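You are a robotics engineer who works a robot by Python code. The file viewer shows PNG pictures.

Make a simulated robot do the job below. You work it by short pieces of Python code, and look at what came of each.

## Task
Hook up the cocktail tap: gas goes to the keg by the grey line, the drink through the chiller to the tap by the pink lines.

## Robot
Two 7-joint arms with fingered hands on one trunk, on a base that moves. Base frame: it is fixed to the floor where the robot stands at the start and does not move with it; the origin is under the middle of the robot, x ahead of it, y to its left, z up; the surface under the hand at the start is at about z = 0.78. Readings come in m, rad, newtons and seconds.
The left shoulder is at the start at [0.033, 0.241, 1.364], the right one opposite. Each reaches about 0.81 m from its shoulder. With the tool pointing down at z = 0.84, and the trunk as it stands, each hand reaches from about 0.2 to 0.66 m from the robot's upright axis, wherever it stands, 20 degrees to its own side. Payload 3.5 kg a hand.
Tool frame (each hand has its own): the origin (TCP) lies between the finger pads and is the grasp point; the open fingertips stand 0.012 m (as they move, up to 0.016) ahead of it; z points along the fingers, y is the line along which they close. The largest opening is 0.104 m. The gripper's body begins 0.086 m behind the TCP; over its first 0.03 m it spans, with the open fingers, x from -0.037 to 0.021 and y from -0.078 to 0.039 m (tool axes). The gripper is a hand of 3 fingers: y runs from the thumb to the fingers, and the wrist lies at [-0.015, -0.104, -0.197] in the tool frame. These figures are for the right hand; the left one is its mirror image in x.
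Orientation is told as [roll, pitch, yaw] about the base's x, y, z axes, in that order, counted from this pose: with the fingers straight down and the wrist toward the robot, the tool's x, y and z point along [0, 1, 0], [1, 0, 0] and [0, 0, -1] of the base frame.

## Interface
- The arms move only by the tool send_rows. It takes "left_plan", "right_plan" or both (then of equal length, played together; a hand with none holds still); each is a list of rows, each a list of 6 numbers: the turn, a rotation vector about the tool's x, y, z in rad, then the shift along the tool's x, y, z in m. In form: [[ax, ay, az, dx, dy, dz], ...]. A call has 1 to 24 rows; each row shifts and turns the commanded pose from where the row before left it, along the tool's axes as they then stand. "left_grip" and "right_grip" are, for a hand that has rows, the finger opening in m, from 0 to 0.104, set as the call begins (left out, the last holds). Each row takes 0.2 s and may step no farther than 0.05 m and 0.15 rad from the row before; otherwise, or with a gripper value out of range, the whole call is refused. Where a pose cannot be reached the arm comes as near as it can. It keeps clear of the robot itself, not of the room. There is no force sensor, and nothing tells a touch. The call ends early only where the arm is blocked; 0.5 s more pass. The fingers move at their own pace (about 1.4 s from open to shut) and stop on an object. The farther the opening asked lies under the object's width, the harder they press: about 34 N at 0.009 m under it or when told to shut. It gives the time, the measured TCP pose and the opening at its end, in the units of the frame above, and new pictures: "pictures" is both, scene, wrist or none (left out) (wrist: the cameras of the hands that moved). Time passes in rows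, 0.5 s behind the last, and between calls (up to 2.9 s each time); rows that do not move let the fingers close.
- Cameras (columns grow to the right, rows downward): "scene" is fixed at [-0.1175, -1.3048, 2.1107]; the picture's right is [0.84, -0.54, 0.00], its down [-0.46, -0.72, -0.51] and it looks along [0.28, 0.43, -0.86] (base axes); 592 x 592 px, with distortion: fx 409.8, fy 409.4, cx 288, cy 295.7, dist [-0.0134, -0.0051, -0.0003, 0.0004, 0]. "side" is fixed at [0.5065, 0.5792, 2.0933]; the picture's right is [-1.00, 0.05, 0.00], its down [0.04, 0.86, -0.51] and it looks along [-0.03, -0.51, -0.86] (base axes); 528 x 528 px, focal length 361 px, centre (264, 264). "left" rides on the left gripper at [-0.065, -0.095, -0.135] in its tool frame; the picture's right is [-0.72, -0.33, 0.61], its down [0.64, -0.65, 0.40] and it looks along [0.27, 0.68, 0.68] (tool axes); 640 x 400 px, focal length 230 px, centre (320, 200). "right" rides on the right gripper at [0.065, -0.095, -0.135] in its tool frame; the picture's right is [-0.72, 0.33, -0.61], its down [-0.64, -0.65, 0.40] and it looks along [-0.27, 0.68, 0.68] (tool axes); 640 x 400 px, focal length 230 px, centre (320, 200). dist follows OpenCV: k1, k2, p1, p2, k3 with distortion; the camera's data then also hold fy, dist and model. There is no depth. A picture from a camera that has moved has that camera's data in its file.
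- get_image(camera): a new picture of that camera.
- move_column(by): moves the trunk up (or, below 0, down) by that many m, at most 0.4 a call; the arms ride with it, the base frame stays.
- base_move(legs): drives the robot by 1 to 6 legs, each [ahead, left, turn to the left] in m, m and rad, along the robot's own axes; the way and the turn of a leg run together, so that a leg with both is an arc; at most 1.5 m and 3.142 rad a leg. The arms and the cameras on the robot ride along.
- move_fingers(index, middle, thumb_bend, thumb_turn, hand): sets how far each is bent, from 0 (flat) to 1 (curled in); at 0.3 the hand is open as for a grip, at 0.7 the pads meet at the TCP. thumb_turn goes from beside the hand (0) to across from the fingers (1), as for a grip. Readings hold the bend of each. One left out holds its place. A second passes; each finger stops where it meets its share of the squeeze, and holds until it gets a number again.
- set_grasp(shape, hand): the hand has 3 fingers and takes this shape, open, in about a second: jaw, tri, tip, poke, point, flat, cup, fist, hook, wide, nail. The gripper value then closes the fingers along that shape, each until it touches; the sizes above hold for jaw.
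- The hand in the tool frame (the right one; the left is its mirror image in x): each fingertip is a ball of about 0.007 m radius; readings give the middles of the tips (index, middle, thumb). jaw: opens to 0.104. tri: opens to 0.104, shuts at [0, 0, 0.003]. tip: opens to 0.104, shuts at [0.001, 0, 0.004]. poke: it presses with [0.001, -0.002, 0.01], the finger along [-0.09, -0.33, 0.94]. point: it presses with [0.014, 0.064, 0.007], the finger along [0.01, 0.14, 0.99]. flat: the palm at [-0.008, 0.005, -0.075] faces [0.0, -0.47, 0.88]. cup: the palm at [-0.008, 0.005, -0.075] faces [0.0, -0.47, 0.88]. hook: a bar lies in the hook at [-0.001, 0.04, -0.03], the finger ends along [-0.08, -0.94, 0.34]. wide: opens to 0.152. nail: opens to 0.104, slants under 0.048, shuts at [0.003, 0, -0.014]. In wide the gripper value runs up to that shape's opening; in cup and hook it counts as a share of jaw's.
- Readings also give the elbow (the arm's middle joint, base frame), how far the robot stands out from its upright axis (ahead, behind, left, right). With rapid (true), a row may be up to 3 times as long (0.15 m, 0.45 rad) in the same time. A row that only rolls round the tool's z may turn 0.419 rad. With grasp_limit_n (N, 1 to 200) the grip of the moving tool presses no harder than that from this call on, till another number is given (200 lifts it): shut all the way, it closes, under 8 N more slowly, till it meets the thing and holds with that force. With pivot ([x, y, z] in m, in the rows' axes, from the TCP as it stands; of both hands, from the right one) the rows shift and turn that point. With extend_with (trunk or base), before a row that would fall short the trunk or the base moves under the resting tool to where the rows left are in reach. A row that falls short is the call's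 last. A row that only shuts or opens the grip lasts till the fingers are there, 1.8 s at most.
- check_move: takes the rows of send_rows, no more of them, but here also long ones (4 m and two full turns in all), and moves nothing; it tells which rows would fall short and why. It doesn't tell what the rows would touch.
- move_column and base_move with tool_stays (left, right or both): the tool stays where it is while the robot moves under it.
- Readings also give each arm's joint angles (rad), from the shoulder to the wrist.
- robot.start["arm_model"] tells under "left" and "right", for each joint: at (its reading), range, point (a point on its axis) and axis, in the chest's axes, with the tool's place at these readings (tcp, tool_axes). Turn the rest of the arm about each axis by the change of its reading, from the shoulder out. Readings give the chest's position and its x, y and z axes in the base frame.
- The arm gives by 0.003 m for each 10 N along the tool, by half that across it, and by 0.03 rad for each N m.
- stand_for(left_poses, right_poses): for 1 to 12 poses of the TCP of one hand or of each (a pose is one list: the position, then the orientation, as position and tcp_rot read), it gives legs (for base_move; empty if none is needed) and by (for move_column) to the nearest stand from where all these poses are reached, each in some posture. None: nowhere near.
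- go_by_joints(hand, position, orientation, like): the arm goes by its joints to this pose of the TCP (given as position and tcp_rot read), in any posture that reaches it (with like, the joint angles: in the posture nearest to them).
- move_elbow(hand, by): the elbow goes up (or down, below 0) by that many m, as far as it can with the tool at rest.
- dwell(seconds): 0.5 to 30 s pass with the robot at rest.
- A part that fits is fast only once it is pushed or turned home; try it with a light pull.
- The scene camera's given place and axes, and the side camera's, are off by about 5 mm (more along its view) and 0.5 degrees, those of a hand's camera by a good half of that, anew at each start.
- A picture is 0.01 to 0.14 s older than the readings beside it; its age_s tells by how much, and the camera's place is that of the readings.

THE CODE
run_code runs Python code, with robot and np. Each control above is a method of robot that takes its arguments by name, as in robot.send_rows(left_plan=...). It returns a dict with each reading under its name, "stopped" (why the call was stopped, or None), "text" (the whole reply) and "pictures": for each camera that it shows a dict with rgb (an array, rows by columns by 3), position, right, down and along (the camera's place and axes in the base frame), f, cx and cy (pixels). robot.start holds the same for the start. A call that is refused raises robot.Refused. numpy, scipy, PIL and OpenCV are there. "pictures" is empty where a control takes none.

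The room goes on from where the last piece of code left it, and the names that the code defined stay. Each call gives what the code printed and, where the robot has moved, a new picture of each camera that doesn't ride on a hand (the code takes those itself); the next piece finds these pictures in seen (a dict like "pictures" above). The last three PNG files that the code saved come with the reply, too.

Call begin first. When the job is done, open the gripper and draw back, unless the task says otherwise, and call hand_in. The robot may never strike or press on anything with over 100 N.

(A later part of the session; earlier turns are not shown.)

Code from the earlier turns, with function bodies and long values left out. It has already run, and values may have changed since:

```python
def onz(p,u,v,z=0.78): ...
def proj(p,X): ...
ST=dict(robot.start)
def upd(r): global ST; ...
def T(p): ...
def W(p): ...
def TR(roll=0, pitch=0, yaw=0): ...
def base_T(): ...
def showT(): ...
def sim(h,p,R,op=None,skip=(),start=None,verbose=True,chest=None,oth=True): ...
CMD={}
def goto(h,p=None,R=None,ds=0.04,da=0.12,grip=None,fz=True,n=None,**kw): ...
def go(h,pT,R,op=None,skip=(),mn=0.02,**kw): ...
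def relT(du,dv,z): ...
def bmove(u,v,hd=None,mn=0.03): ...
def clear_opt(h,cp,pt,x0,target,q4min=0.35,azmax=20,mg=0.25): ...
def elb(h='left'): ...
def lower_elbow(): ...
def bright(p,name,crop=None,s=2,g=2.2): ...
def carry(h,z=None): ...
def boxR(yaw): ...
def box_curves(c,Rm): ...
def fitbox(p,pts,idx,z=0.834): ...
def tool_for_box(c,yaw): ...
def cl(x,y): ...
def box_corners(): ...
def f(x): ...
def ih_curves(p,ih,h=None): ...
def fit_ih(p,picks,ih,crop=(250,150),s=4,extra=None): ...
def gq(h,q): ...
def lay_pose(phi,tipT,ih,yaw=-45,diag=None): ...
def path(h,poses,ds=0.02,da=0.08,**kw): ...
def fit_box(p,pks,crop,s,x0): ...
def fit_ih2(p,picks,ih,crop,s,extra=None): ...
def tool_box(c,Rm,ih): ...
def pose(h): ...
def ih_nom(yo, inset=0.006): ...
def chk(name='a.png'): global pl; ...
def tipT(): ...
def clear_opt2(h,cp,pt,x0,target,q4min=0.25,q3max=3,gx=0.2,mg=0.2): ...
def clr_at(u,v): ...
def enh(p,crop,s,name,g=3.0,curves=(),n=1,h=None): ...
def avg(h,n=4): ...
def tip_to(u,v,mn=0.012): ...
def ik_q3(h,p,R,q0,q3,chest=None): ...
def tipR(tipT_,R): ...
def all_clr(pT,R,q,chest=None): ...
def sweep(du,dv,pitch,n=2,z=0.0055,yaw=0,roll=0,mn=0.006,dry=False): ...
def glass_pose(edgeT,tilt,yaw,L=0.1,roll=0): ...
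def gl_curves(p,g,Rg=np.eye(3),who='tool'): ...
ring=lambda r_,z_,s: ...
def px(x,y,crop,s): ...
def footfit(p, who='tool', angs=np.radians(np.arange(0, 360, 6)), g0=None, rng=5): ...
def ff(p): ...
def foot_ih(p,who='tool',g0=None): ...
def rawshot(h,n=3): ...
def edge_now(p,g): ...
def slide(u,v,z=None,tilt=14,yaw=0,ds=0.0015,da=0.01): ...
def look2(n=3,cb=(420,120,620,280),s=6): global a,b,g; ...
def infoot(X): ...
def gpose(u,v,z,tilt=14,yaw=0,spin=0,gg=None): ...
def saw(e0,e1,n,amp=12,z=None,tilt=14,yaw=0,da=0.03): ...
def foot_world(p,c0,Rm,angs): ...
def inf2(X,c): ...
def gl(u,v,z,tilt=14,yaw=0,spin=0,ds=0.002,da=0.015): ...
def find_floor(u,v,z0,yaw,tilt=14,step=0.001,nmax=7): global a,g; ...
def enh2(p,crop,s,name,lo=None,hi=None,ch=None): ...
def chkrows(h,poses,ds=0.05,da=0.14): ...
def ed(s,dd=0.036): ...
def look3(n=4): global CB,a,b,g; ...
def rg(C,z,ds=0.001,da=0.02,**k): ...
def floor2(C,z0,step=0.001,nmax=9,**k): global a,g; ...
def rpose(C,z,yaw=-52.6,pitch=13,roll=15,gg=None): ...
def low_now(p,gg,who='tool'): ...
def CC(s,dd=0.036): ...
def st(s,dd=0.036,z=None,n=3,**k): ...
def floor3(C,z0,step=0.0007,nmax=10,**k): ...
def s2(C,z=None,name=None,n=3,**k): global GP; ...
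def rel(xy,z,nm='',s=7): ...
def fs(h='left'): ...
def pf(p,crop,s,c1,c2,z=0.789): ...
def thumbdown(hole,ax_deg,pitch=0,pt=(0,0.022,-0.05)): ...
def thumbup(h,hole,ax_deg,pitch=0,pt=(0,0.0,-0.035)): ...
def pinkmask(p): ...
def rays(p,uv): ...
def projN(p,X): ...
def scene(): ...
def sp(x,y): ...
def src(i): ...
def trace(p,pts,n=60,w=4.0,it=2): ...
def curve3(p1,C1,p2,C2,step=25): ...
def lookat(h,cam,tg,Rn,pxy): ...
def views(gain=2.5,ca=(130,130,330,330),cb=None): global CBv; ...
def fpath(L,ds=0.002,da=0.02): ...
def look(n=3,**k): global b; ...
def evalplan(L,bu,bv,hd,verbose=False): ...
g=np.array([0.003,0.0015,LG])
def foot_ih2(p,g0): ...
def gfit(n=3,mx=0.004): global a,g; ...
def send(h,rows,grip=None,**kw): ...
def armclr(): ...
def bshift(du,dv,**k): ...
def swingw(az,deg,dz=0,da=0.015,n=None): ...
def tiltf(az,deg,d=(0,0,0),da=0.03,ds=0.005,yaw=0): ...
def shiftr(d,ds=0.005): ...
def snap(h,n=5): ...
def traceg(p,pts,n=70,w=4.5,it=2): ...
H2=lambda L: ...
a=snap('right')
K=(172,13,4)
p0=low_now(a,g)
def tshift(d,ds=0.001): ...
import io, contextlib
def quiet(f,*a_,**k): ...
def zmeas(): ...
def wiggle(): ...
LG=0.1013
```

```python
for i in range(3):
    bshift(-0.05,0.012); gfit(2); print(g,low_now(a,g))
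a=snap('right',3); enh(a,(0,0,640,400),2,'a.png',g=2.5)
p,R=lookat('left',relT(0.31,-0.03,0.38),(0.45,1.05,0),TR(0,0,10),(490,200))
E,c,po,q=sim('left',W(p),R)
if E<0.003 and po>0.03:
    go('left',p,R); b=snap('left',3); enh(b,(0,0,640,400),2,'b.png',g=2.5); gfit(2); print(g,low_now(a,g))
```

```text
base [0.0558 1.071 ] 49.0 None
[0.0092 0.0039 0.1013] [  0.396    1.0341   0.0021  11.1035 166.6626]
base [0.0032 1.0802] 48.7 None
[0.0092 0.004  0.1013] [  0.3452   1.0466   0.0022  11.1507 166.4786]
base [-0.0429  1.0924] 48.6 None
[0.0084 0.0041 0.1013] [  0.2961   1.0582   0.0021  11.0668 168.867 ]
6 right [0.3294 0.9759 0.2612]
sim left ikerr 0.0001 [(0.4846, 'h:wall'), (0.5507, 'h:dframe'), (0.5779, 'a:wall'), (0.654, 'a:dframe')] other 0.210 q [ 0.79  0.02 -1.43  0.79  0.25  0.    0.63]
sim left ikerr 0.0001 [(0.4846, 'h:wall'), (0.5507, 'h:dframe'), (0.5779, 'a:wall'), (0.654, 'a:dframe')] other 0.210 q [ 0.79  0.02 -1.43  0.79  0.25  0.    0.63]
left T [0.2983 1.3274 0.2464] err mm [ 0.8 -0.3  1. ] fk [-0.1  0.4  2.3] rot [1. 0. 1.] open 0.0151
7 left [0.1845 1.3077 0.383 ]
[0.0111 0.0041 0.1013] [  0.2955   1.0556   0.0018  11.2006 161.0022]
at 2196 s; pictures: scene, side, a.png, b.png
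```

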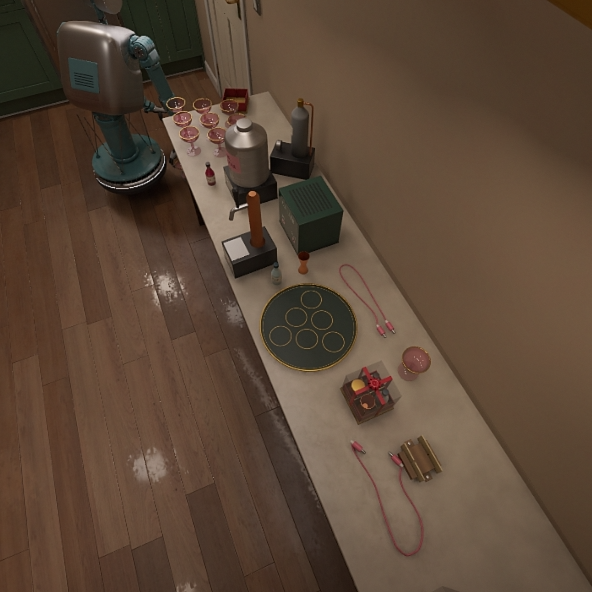

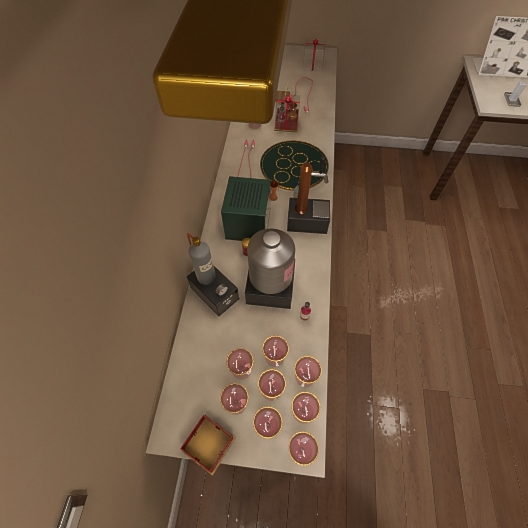

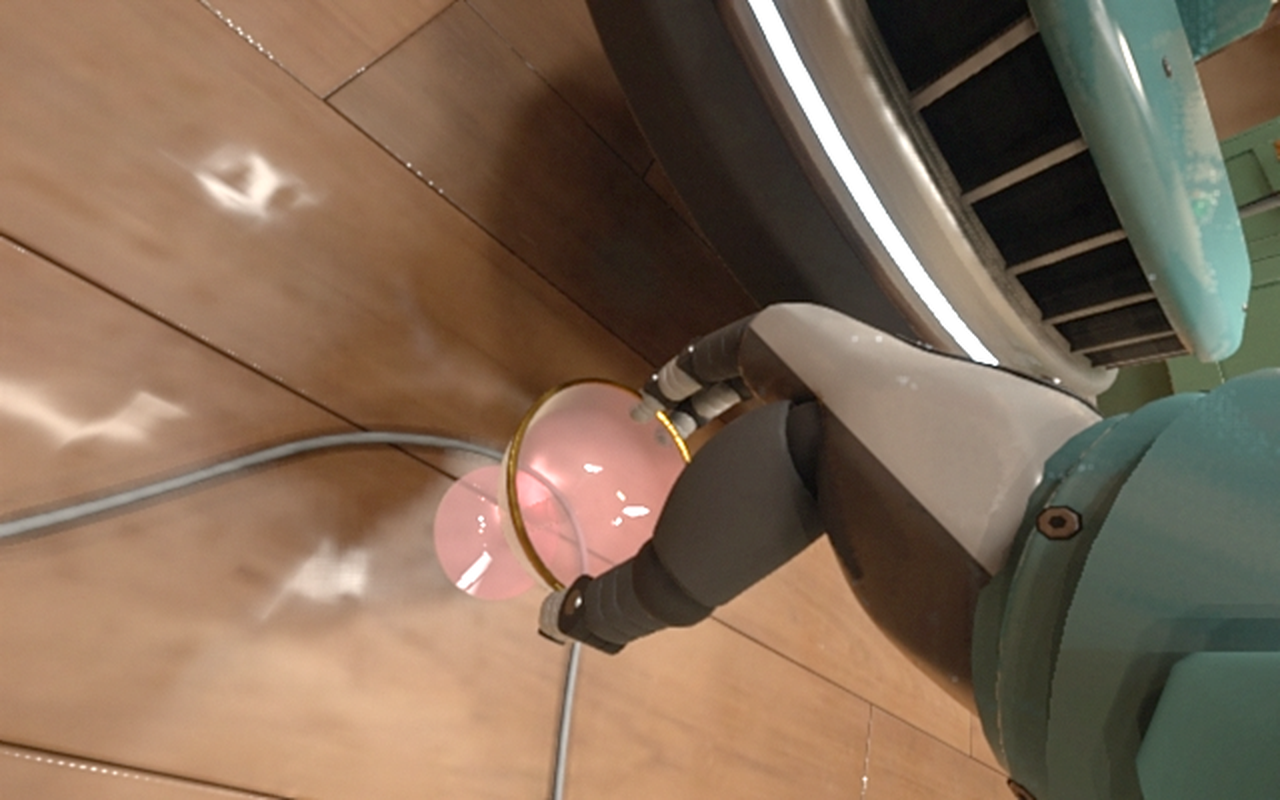

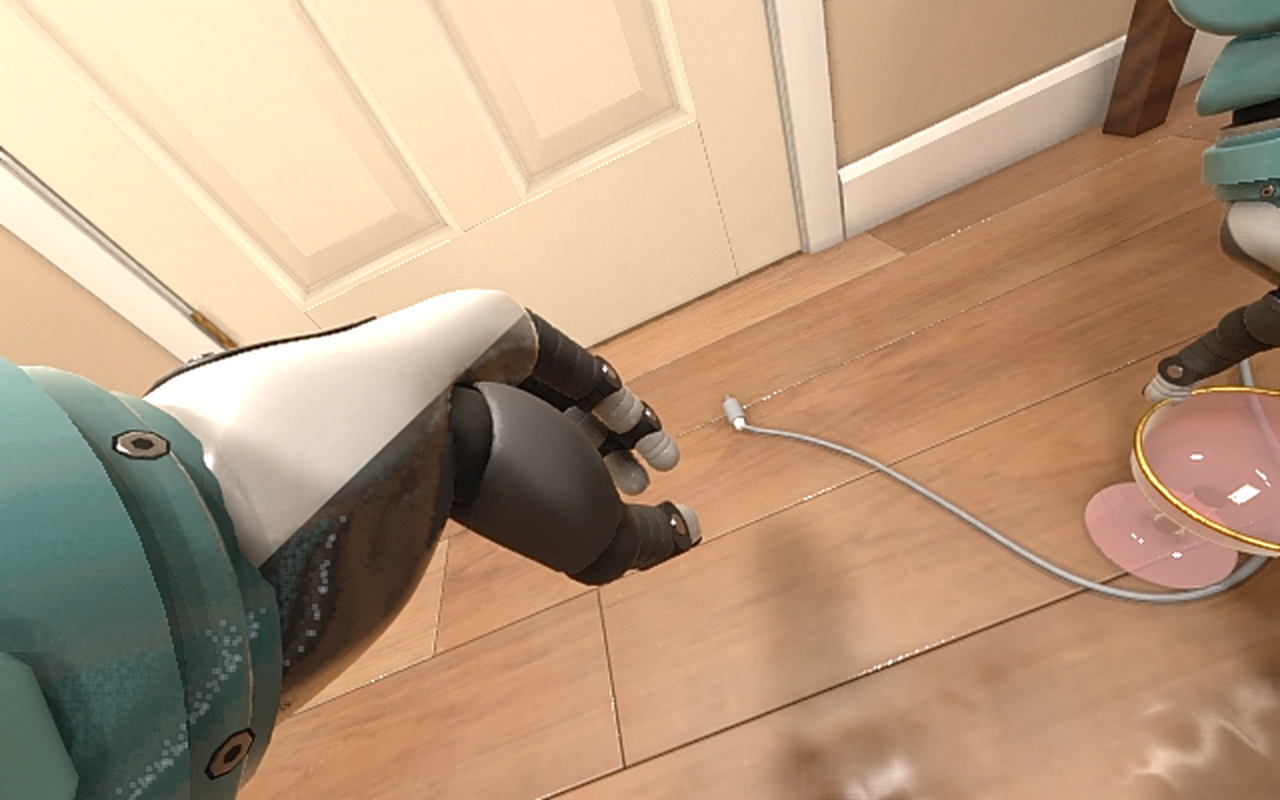

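```python
for i in range(5):
    bshift(-0.062,0.012); quiet(gfit,1); print(g,low_now(a,g))
a=snap('right',3); enh(a,(0,0,640,400),2,'a.png',g=2.5)
p,R=lookat('left',relT(0.33,-0.03,0.42),(0.22,1.05,0),TR(0,-10,0),(490,190))
E,c,po,q=sim('left',W(p),R)
if E<0.003 and po>0.03:
    go('left',p,R,ds=0.015,da=0.05); b=snap('left',3); enh(b,(0,0,640,400),2,'b.png',g=2.5); gfit(2); print(g,low_now(a,g))
```

```text
base [-0.1072  1.108 ] 49.0 None
[0.0112 0.0041 0.1013] [  0.2336   1.0671   0.0016  11.2045 160.7584]
base [-0.1685  1.1174] 48.6 None
[0.0111 0.0039 0.1013] [  0.1713   1.0792   0.0018  11.3178 161.1654]
base [-0.2331  1.1314] 48.8 None
[0.0112 0.0041 0.1013] [  0.108    1.0917   0.0015  11.2001 160.7822]
base [-0.2951  1.1425] 49.2 None
[0.0103 0.0043 0.1013] [  0.0472   1.1051   0.0014  11.0032 163.322 ]
base [-0.3564  1.1525] 48.8 None
[0.0084 0.0046 0.1013] [ -0.0155   1.1174   0.0017  10.7524 168.7608]
8 right [0.0191 1.0355 0.2614]
sim left ikerr 0.0000 [(0.6415, 'a:cab'), (0.7285, 'h:cab'), (0.7671, 'h:wall'), (0.7988, 'h:legFL')] other 0.212 q [ 0.89  0.12 -1.5   1.07  0.32 -0.08  0.5 ]
sim left ikerr 0.0000 [(0.6415, 'a:cab'), (0.7285, 'h:cab'), (0.7671, 'h:wall'), (0.7988, 'h:legFL')] other 0.212 q [ 0.89  0.12 -1.5   1.07  0.32 -0.08  0.5 ]
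left T [0.0185 1.3933 0.3036] err mm [ 2.1 -0.6  0.2] fk [ 1.4 -0.2 -1. ] rot [3. 3. 6.] open 0.0151
9 left [-0.1153  1.3821  0.4211]
[0.0086 0.0046 0.1013] [ -0.0155   1.1176   0.0017  10.7618 168.4429]
at 2204 s; pictures: scene, side, a.png, b.png
```

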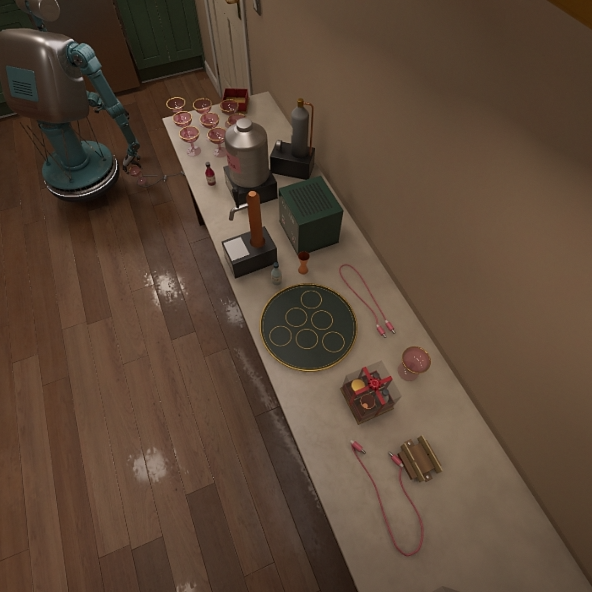

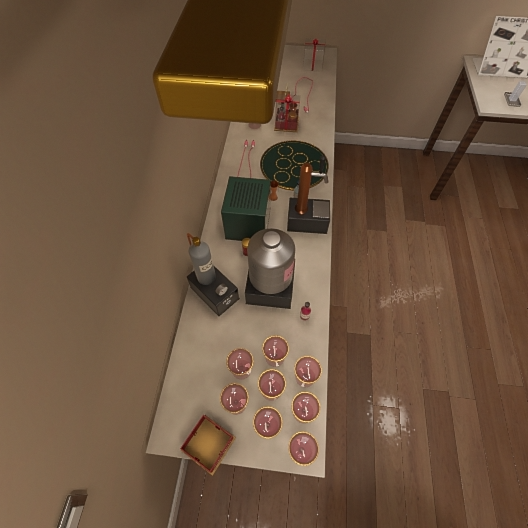

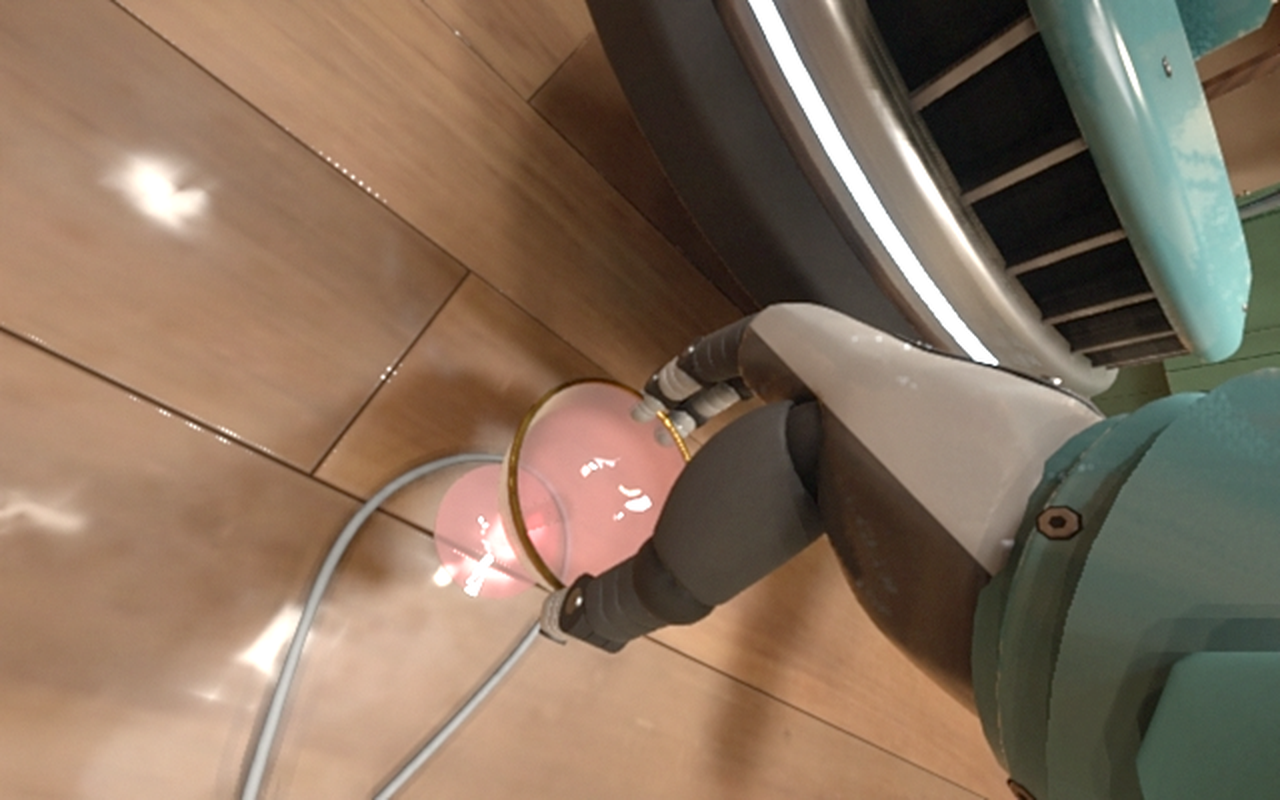

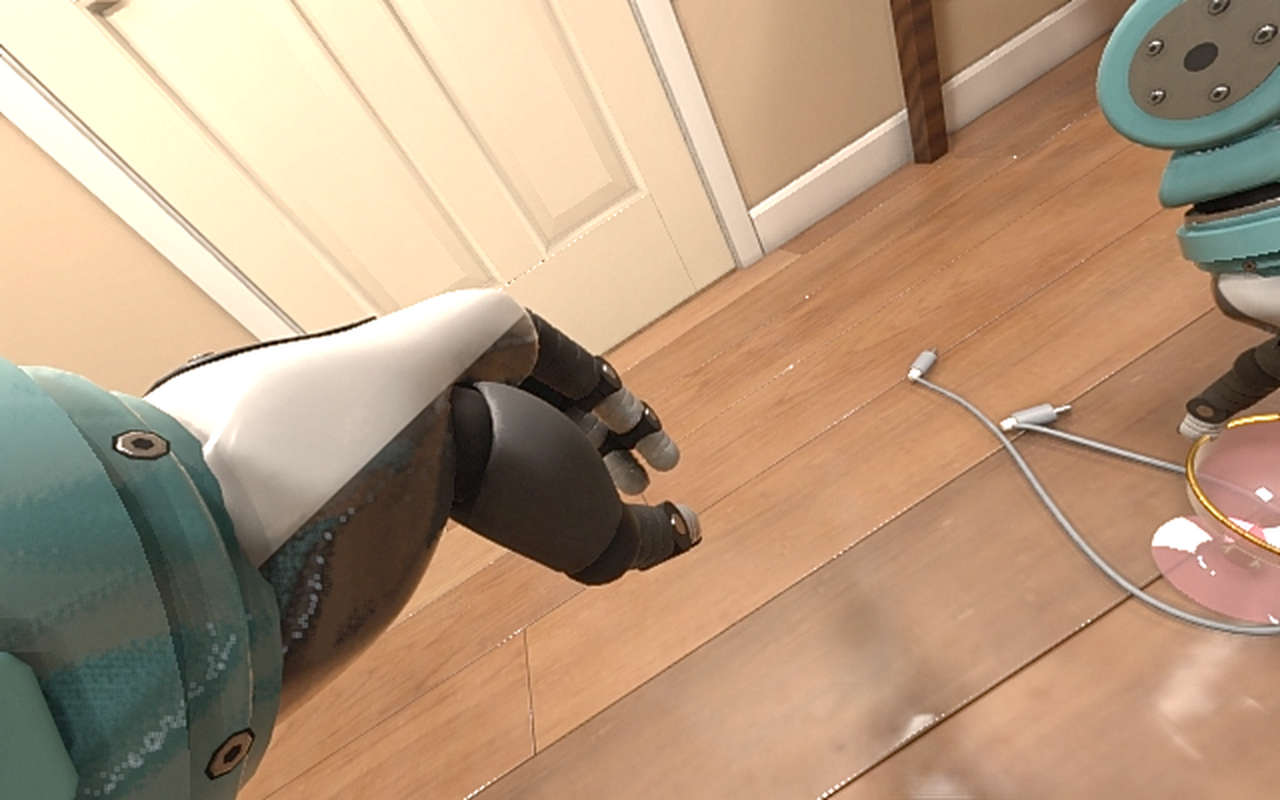

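```python
p0=low_now(a,g)
shiftr((0.008,-0.002,0.002),ds=0.001); shiftr((0,0,0.04),ds=0.004)
fpath([((0.02,1.09),0.05,120,10,2),((0.06,1.06),0.05,70,9,0)],ds=0.012,da=0.08)
print(T(onz(b,*H2([(1005,425)])[0],0.009)),T(onz(b,*H2([(1070,407)])[0],0.009)),T(onz(b,*H2([(912,378)])[0],0.009)),T(onz(b,*H2([(1275,630)])[0],0.003)))
a=snap('right',5); b=snap('left',5)
enh(a,(0,0,640,400),2,'a.png',g=2.2); enh(b,(420,140,640,340),5,'b.png',g=2.2)
```

```text
right T [-0.0249  1.1197  0.1097] err mm [-0.2  0.8 -1.3] fk [-0.1  0.2 -1.4] rot [0. 0. 0.] open 0.0782
right T [-0.0227  1.1195  0.151 ] err mm [2.  0.5 0. ] fk [ 0.4 -1.7 -1.4] rot [-0. -2. -0.] open 0.079
right T [0.0732 1.0664 0.1568] err mm [ 1.3 -1.3  0.9] rot [ 1.  2. -1.] q [0.065, 0.44, -0.241, 0.747, -0.672, 0.374, 0.815]
[0.153  1.0972 0.009 ] [0.1323 1.0485 0.009 ] [0.2678 1.096  0.009 ] [-0.049   1.1376  0.003 ]
10 right [-0.0147  1.0198  0.3093]
11 left [-0.1154  1.3821  0.4211]
at 2215 s; pictures: scene, side, a.png, b.png
```

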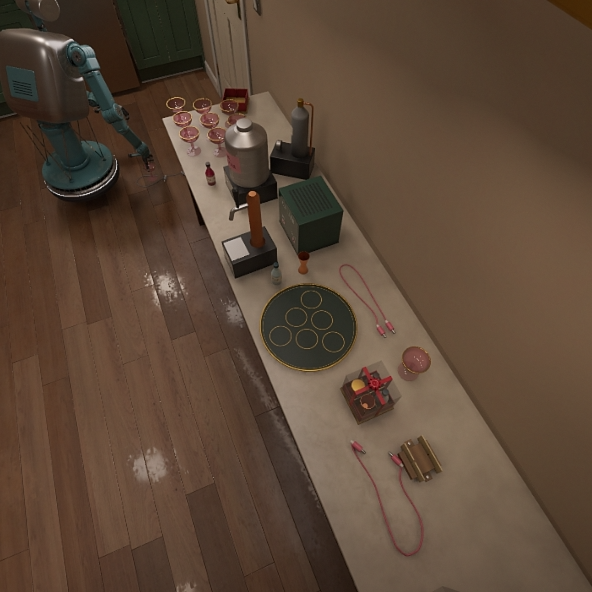

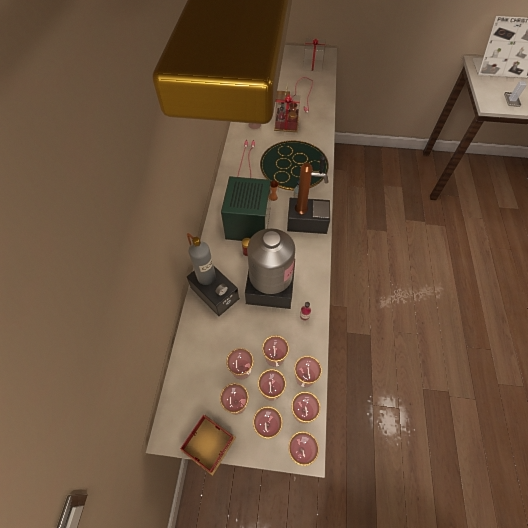

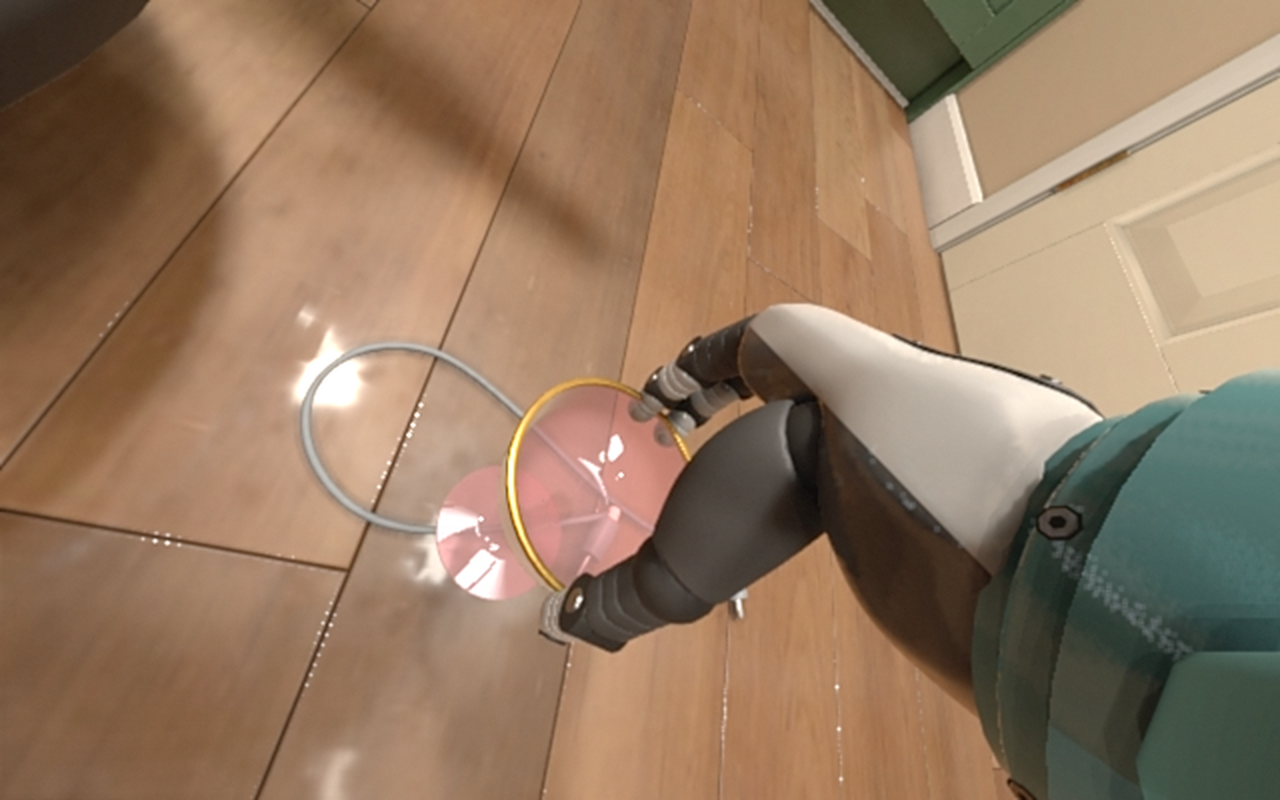

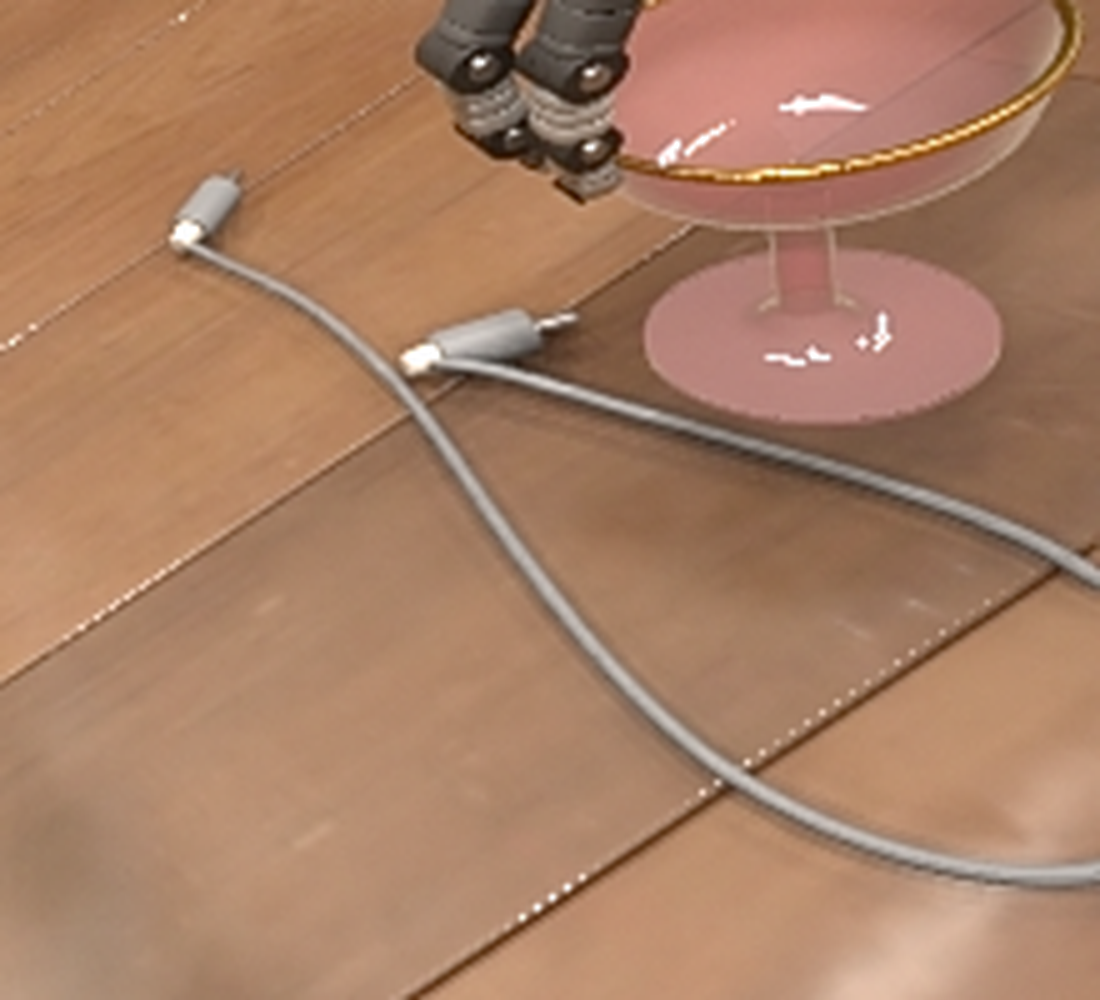

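```python
import inspect
upd(robot.dwell(seconds=0.5))
a=rawshot('right',5); b=rawshot('left',5)
enh(a,(0,0,640,400),2,'a.png',g=2.5); enh(b,(0,0,640,400),2,'b.png',g=2.5)
showT()
```

```text
left T [0.0182 1.3933 0.3034] rpy [-15.9 -15.5  -5.1] open 0.0151 q [0.885, 0.115, -1.489, 1.063, 0.319, -0.082, 0.49] elb [-0.34    1.5471  0.6178]
right T [0.0729 1.0664 0.1567] rpy [ 0.2  9.1 70.1] open 0.0794 q [0.063, 0.44, -0.241, 0.749, -0.674, 0.372, 0.813] elb [-0.0182  0.986   0.6352]
base (array([-0.3566,  1.1525]), 0.8520000000000001) chest [-0.2447  1.2813  0.906 ] t 2215.9
at 2216 s; pictures: scene, side, a.png, b.png
```

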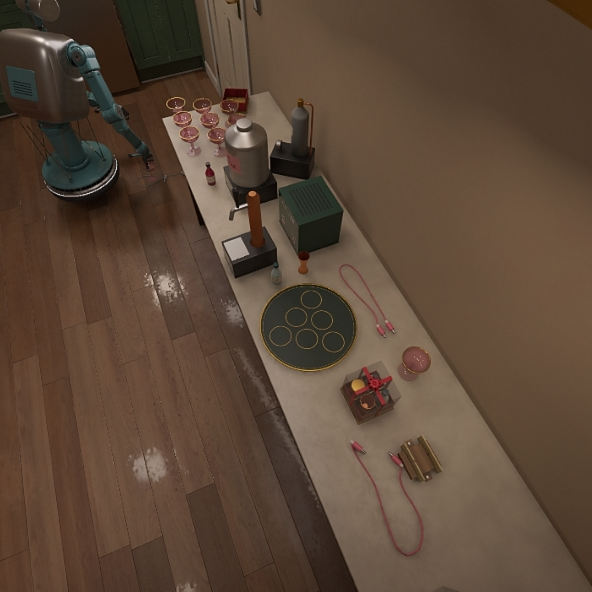

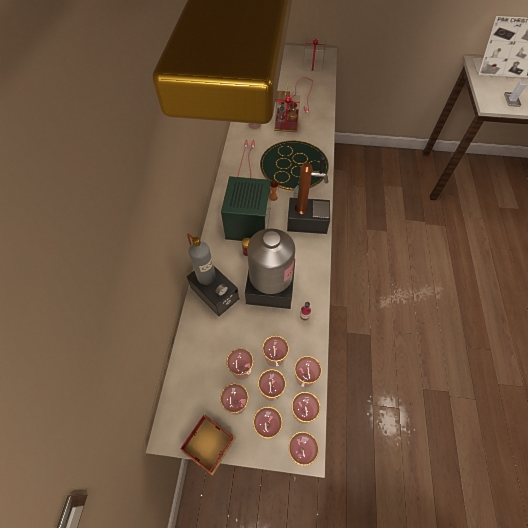

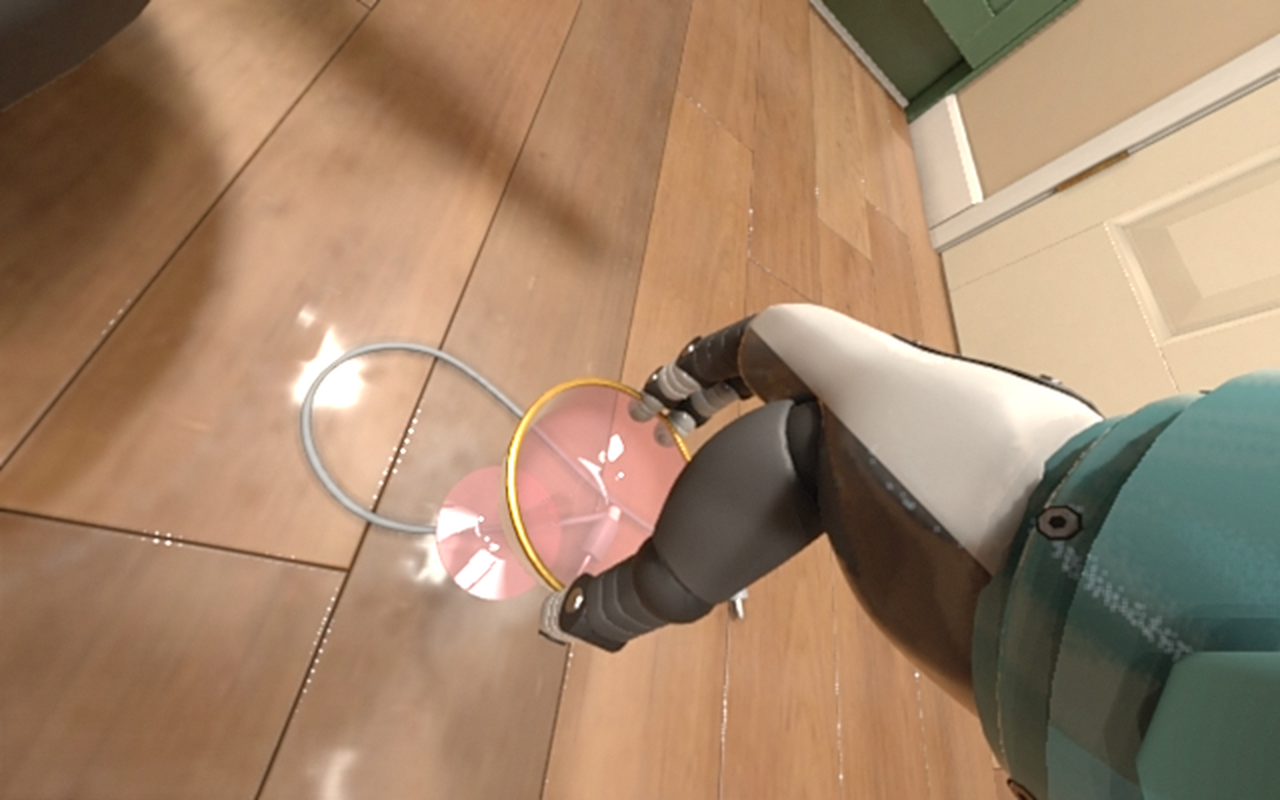

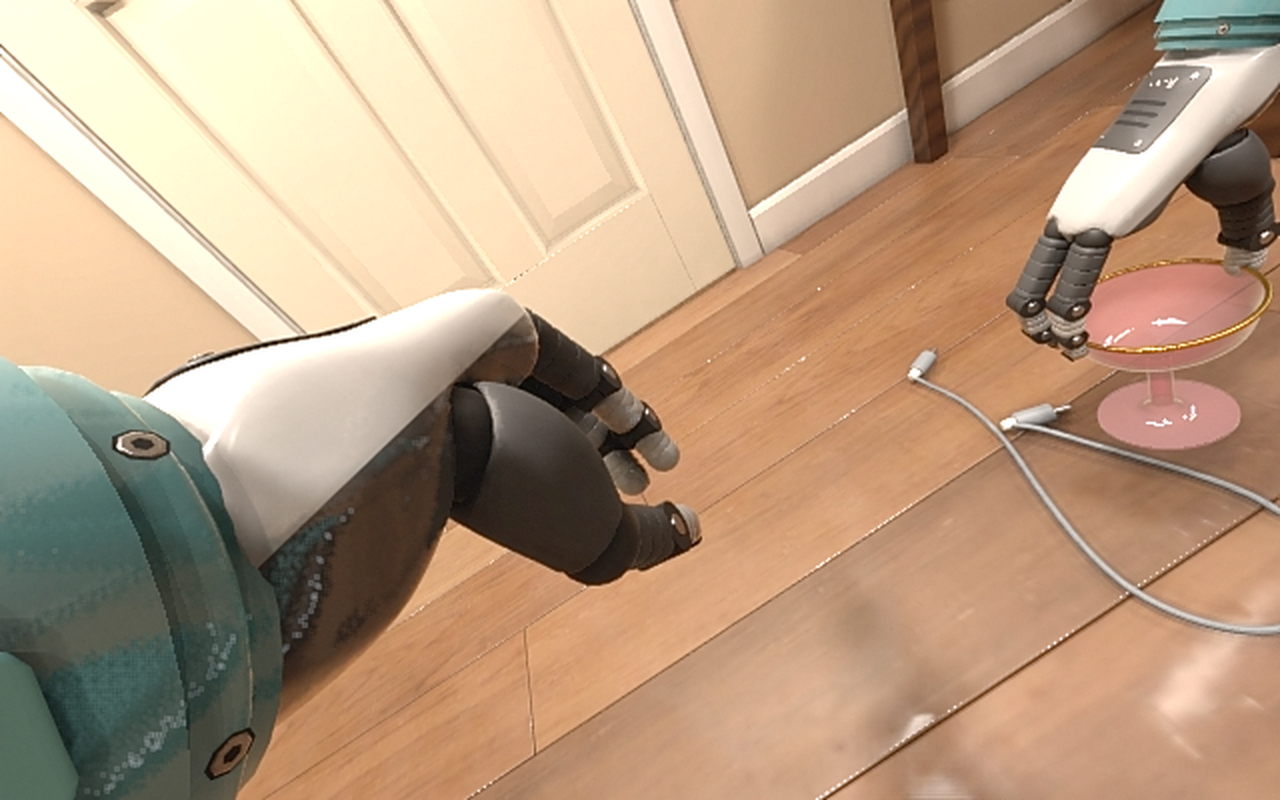

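```python
print(T(a['position']),T(b['position']))
enh(b,(440,150,640,330),6,'b.png',g=2.2)
```

```text
[-0.0148  1.0198  0.3093] [-0.1154  1.3821  0.4211]
at 2216 s; pictures: b.png
```

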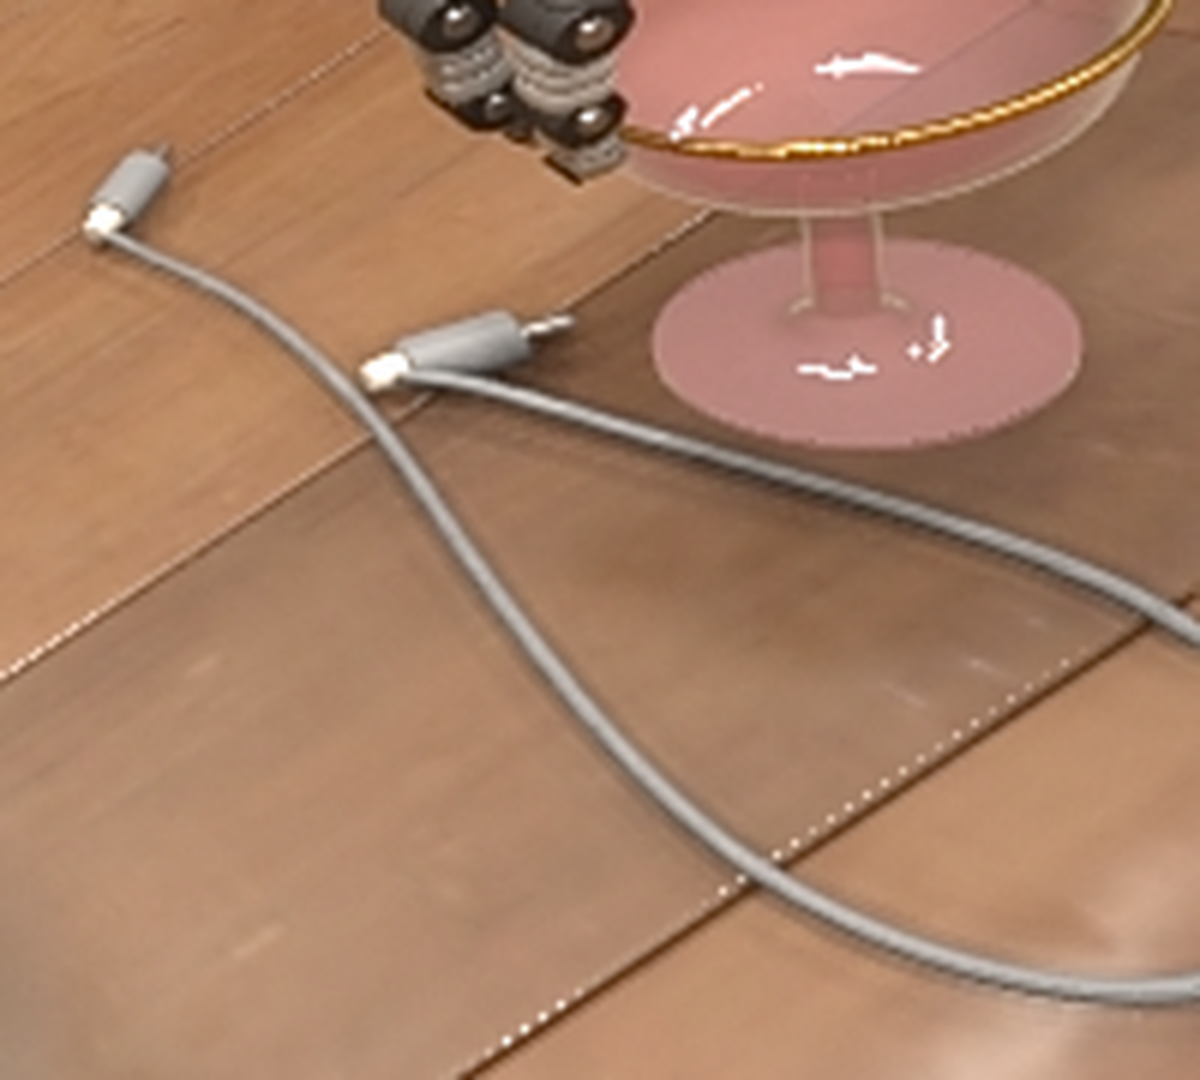

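```python
bu,bv=base_T()[0]; hd=np.degrees(base_T()[1])
print(evalplan([((0.06,1.06),0.05,70,9,0),((0.13,0.99),0.06,70,12,0)],bu,bv,hd,True))
r=fpath([((0.13,0.99),0.06,70,12,0)],ds=0.01,da=0.03)
a=snap('right'); b=snap('left')
enh(a,(100,100,340,320),5,'a.png',g=2.2); enh(b,(440,150,640,330),6,'b.png',g=2.2)
```

```text
(0.06, 1.06) 0.05 [ 0.1   0.53 -0.52  0.76 -0.13  0.32  0.51] [0.758 0.367 0.447 0.371]
(0.13, 0.99) 0.06 [ 0.32  0.57 -0.65  0.28 -0.22  0.63  0.68] [0.282 0.458 0.537 0.304]
[0.2821 0.3668 0.4467 0.3039]
right T [0.1422 1.0039 0.1676] err mm [-1.5  1.3  0.8] rot [5. 7. 5.] q [0.344, 0.511, -0.255, 0.199, -0.67, 0.698, 0.738]
12 right [0.0588 0.9643 0.3244]
13 left [-0.1154  1.3821  0.4211]
at 2220 s; pictures: scene, side, a.png, b.png
```

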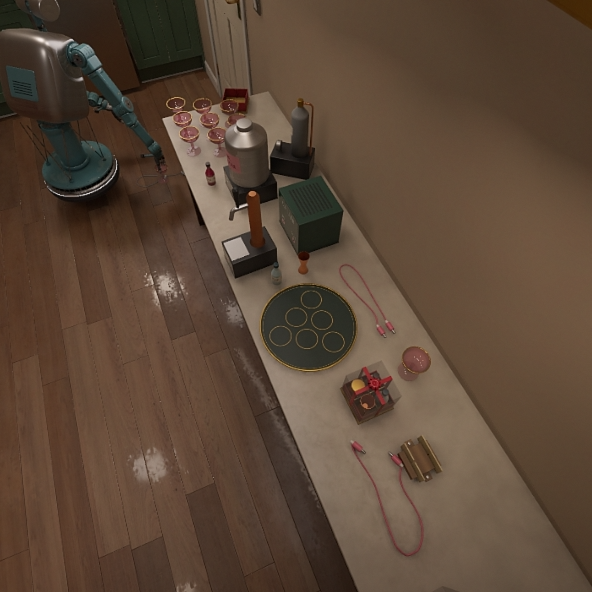

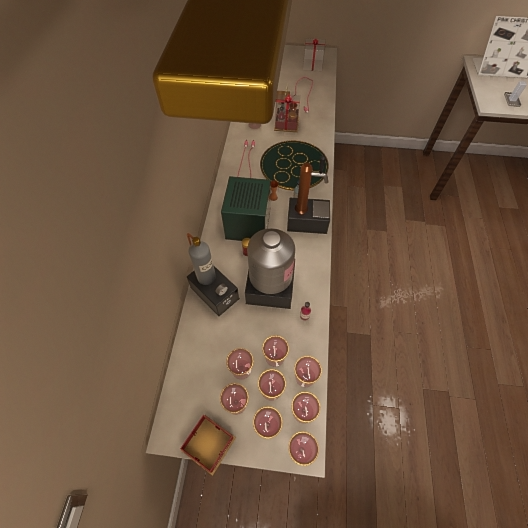

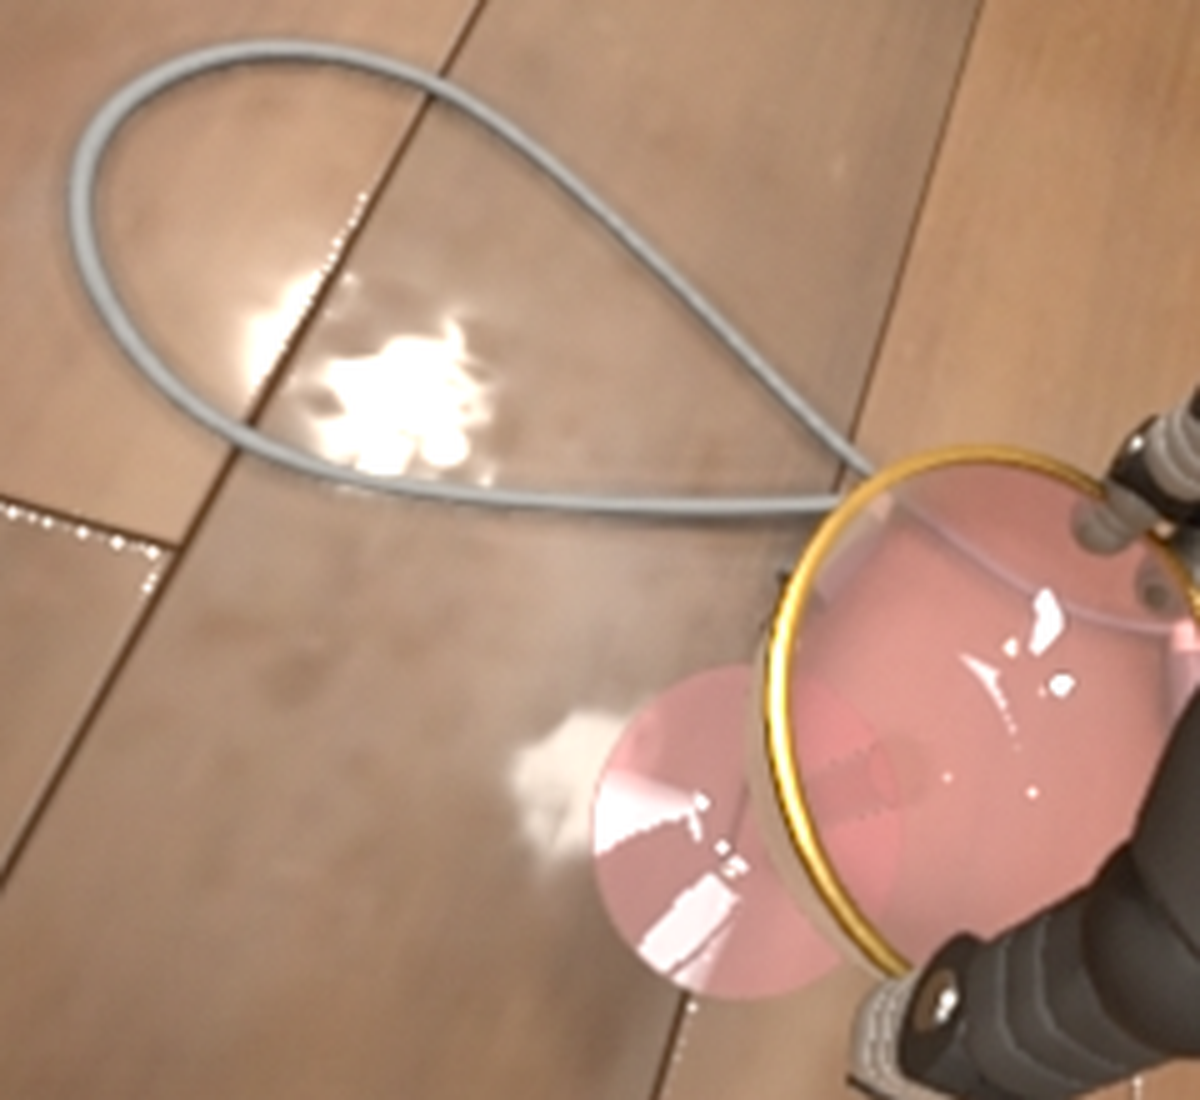

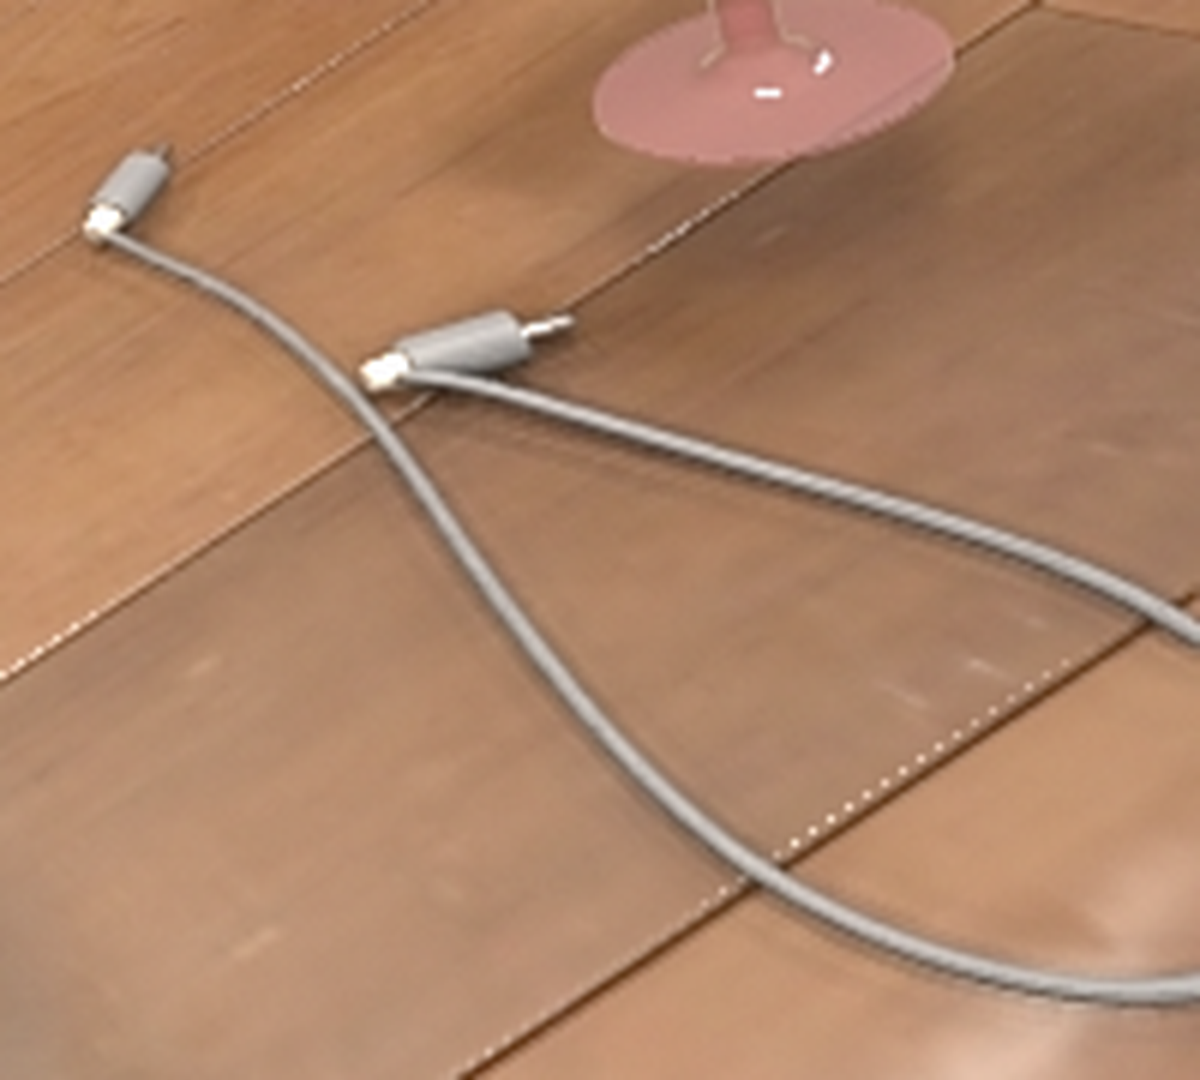

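```python
ca=(100,100,340,320); cb=(440,150,640,330)
As=traceg(a,[px(x,y,ca,5) for x,y in [(830,503),(700,508),(560,501),(420,488),(300,462),(200,410),(120,330),(85,240)]],n=60,w=3.5)
Bs=traceg(b,[px(x,y,cb,6) for x,y in [(430,378),(560,412),(700,452),(850,495),(1000,543),(1100,584),(1185,628)]],n=50,w=3.5)
Al=traceg(a,[px(x,y,ca,5) for x,y in [(860,465),(760,372),(650,262),(540,155),(440,88),(320,52),(210,56),(120,105)]],n=60,w=3.5)
Bl=traceg(b,[px(x,y,cb,6) for x,y in [(300,345),(375,422),(450,535),(540,660),(650,785),(770,878),(900,945),(1040,985),(1180,990)]],n=60,w=3.5)
np.set_printoptions(linewidth=160)
print(curve3(b,Bs,a,As,25).round(4)); print(curve3(b,Bl,a,Al,25).round(4))
```

```text
[[  0.1399   1.0898   0.0186   2.5119   0.3167   0.    ]
 [  0.1297   1.0852   0.0136   0.1724   0.7212  15.    ]
 [  0.1192   1.0813   0.0102   0.1893   0.7257  34.    ]
 [  0.1088   1.0777   0.008    0.0927   0.7551  54.    ]
 [  0.0986   1.0743   0.0064   0.0564   0.772   73.    ]
 [  0.0887   1.0712   0.0054   0.1244   0.7727  92.    ]
 [  0.0792   1.0681   0.0046   0.21     0.7522 110.    ]
 [  0.07     1.0652   0.004    0.0578   0.8092 129.    ]
 [  0.0609   1.0627   0.0038   0.2053   0.7719 147.    ]
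 [  0.0522   1.0605   0.0036   0.0703   0.8192 166.    ]
 [  0.0437   1.0586   0.0036   0.1148   0.827  184.    ]
 [  0.0355   1.057    0.0034   0.2035   0.7993 202.    ]
 [  0.0274   1.0557   0.0032   0.1254   0.8287 221.    ]
 [  0.0195   1.055    0.003    0.0637   0.8409 239.    ]
 [  0.0116   1.0549   0.003    0.0619   0.8317 257.    ]
 [  0.0038   1.0556   0.0032   0.1864   0.7647 275.    ]]
[[  0.1653   1.1105   0.026   17.408    0.0517   0.    ]
 [  0.1511   1.1088   0.0104   4.5854   0.1674   0.    ]
 [  0.1318   1.1147   0.0036   0.0501   0.484   23.    ]
 [  0.1102   1.1251   0.0032   0.0706   0.4698  59.    ]
 [  0.0899   1.1354   0.0034   0.1481   0.4443  94.    ]
 [  0.0714   1.1444   0.0032   0.1226   0.4721 126.    ]
 [  0.0542   1.1524   0.0036   0.0461   0.5076 157.    ]
 [  0.0386   1.1585   0.0034   0.0656   0.544  185.    ]
 [  0.0242   1.1629   0.0034   0.1165   0.5626 211.    ]
 [  0.011    1.1656   0.0038   0.1417   0.6185 236.    ]
 [ -0.0008   1.1661   0.0034   0.1453   0.666  258.    ]
 [ -0.0115   1.165    0.0032   0.1897   0.6956 279.    ]
 [ -0.0211   1.1623   0.0028   0.2034   0.7334 299.    ]
 [ -0.0295   1.158    0.0024   0.1306   0.7835 319.    ]
 [ -0.0369   1.1522   0.002    0.1181   0.7892 338.    ]
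 [ -0.0432   1.145    0.0016   0.0618   0.7981 357.    ]]
at 2220 s; pictures: none, as the robot has not moved
```

```python
print(evalplan([((0.13,0.96),0.08,45,12,0),((0.12,0.95),0.08,55,12,0)],bu,bv,hd,True))
r=fpath([((0.13,0.96),0.08,45,12,0)],ds=0.01,da=0.04)
a=snap('right'); b=snap('left')
c=proj(a,W(np.array([0.14,1.08,0.01]))); ca=(int(c[0])-70,int(c[1])-50,int(c[0])+60,int(c[1])+60); print(ca)
cb=(480,185,570,245)
enh(a,ca,9,'a.png',g=2.2); enh(b,cb,13,'b.png',g=2.2)
```

```text
(0.13, 0.96) 0.08 [ 0.06  0.66 -0.46  0.63  0.01  0.38  0.84] [0.633 0.453 0.53  0.285]
(0.12, 0.95) 0.08 [ 0.08  0.66 -0.5   0.56 -0.06  0.49  0.76] [0.557 0.454 0.534 0.274]
[0.5573 0.4529 0.5297 0.2743]
right T [0.1489 0.9649 0.1865] err mm [ 1.1 -0.8 -0.3] rot [ 2. -3.  6.] q [0.042, 0.572, -0.143, 0.613, -0.525, 0.419, 1.084]
14 right [0.0557 0.9652 0.3445]
15 left [-0.1154  1.3821  0.4211]
(159, 131, 289, 241)
at 2223 s; pictures: scene, side, a.png, b.png
```

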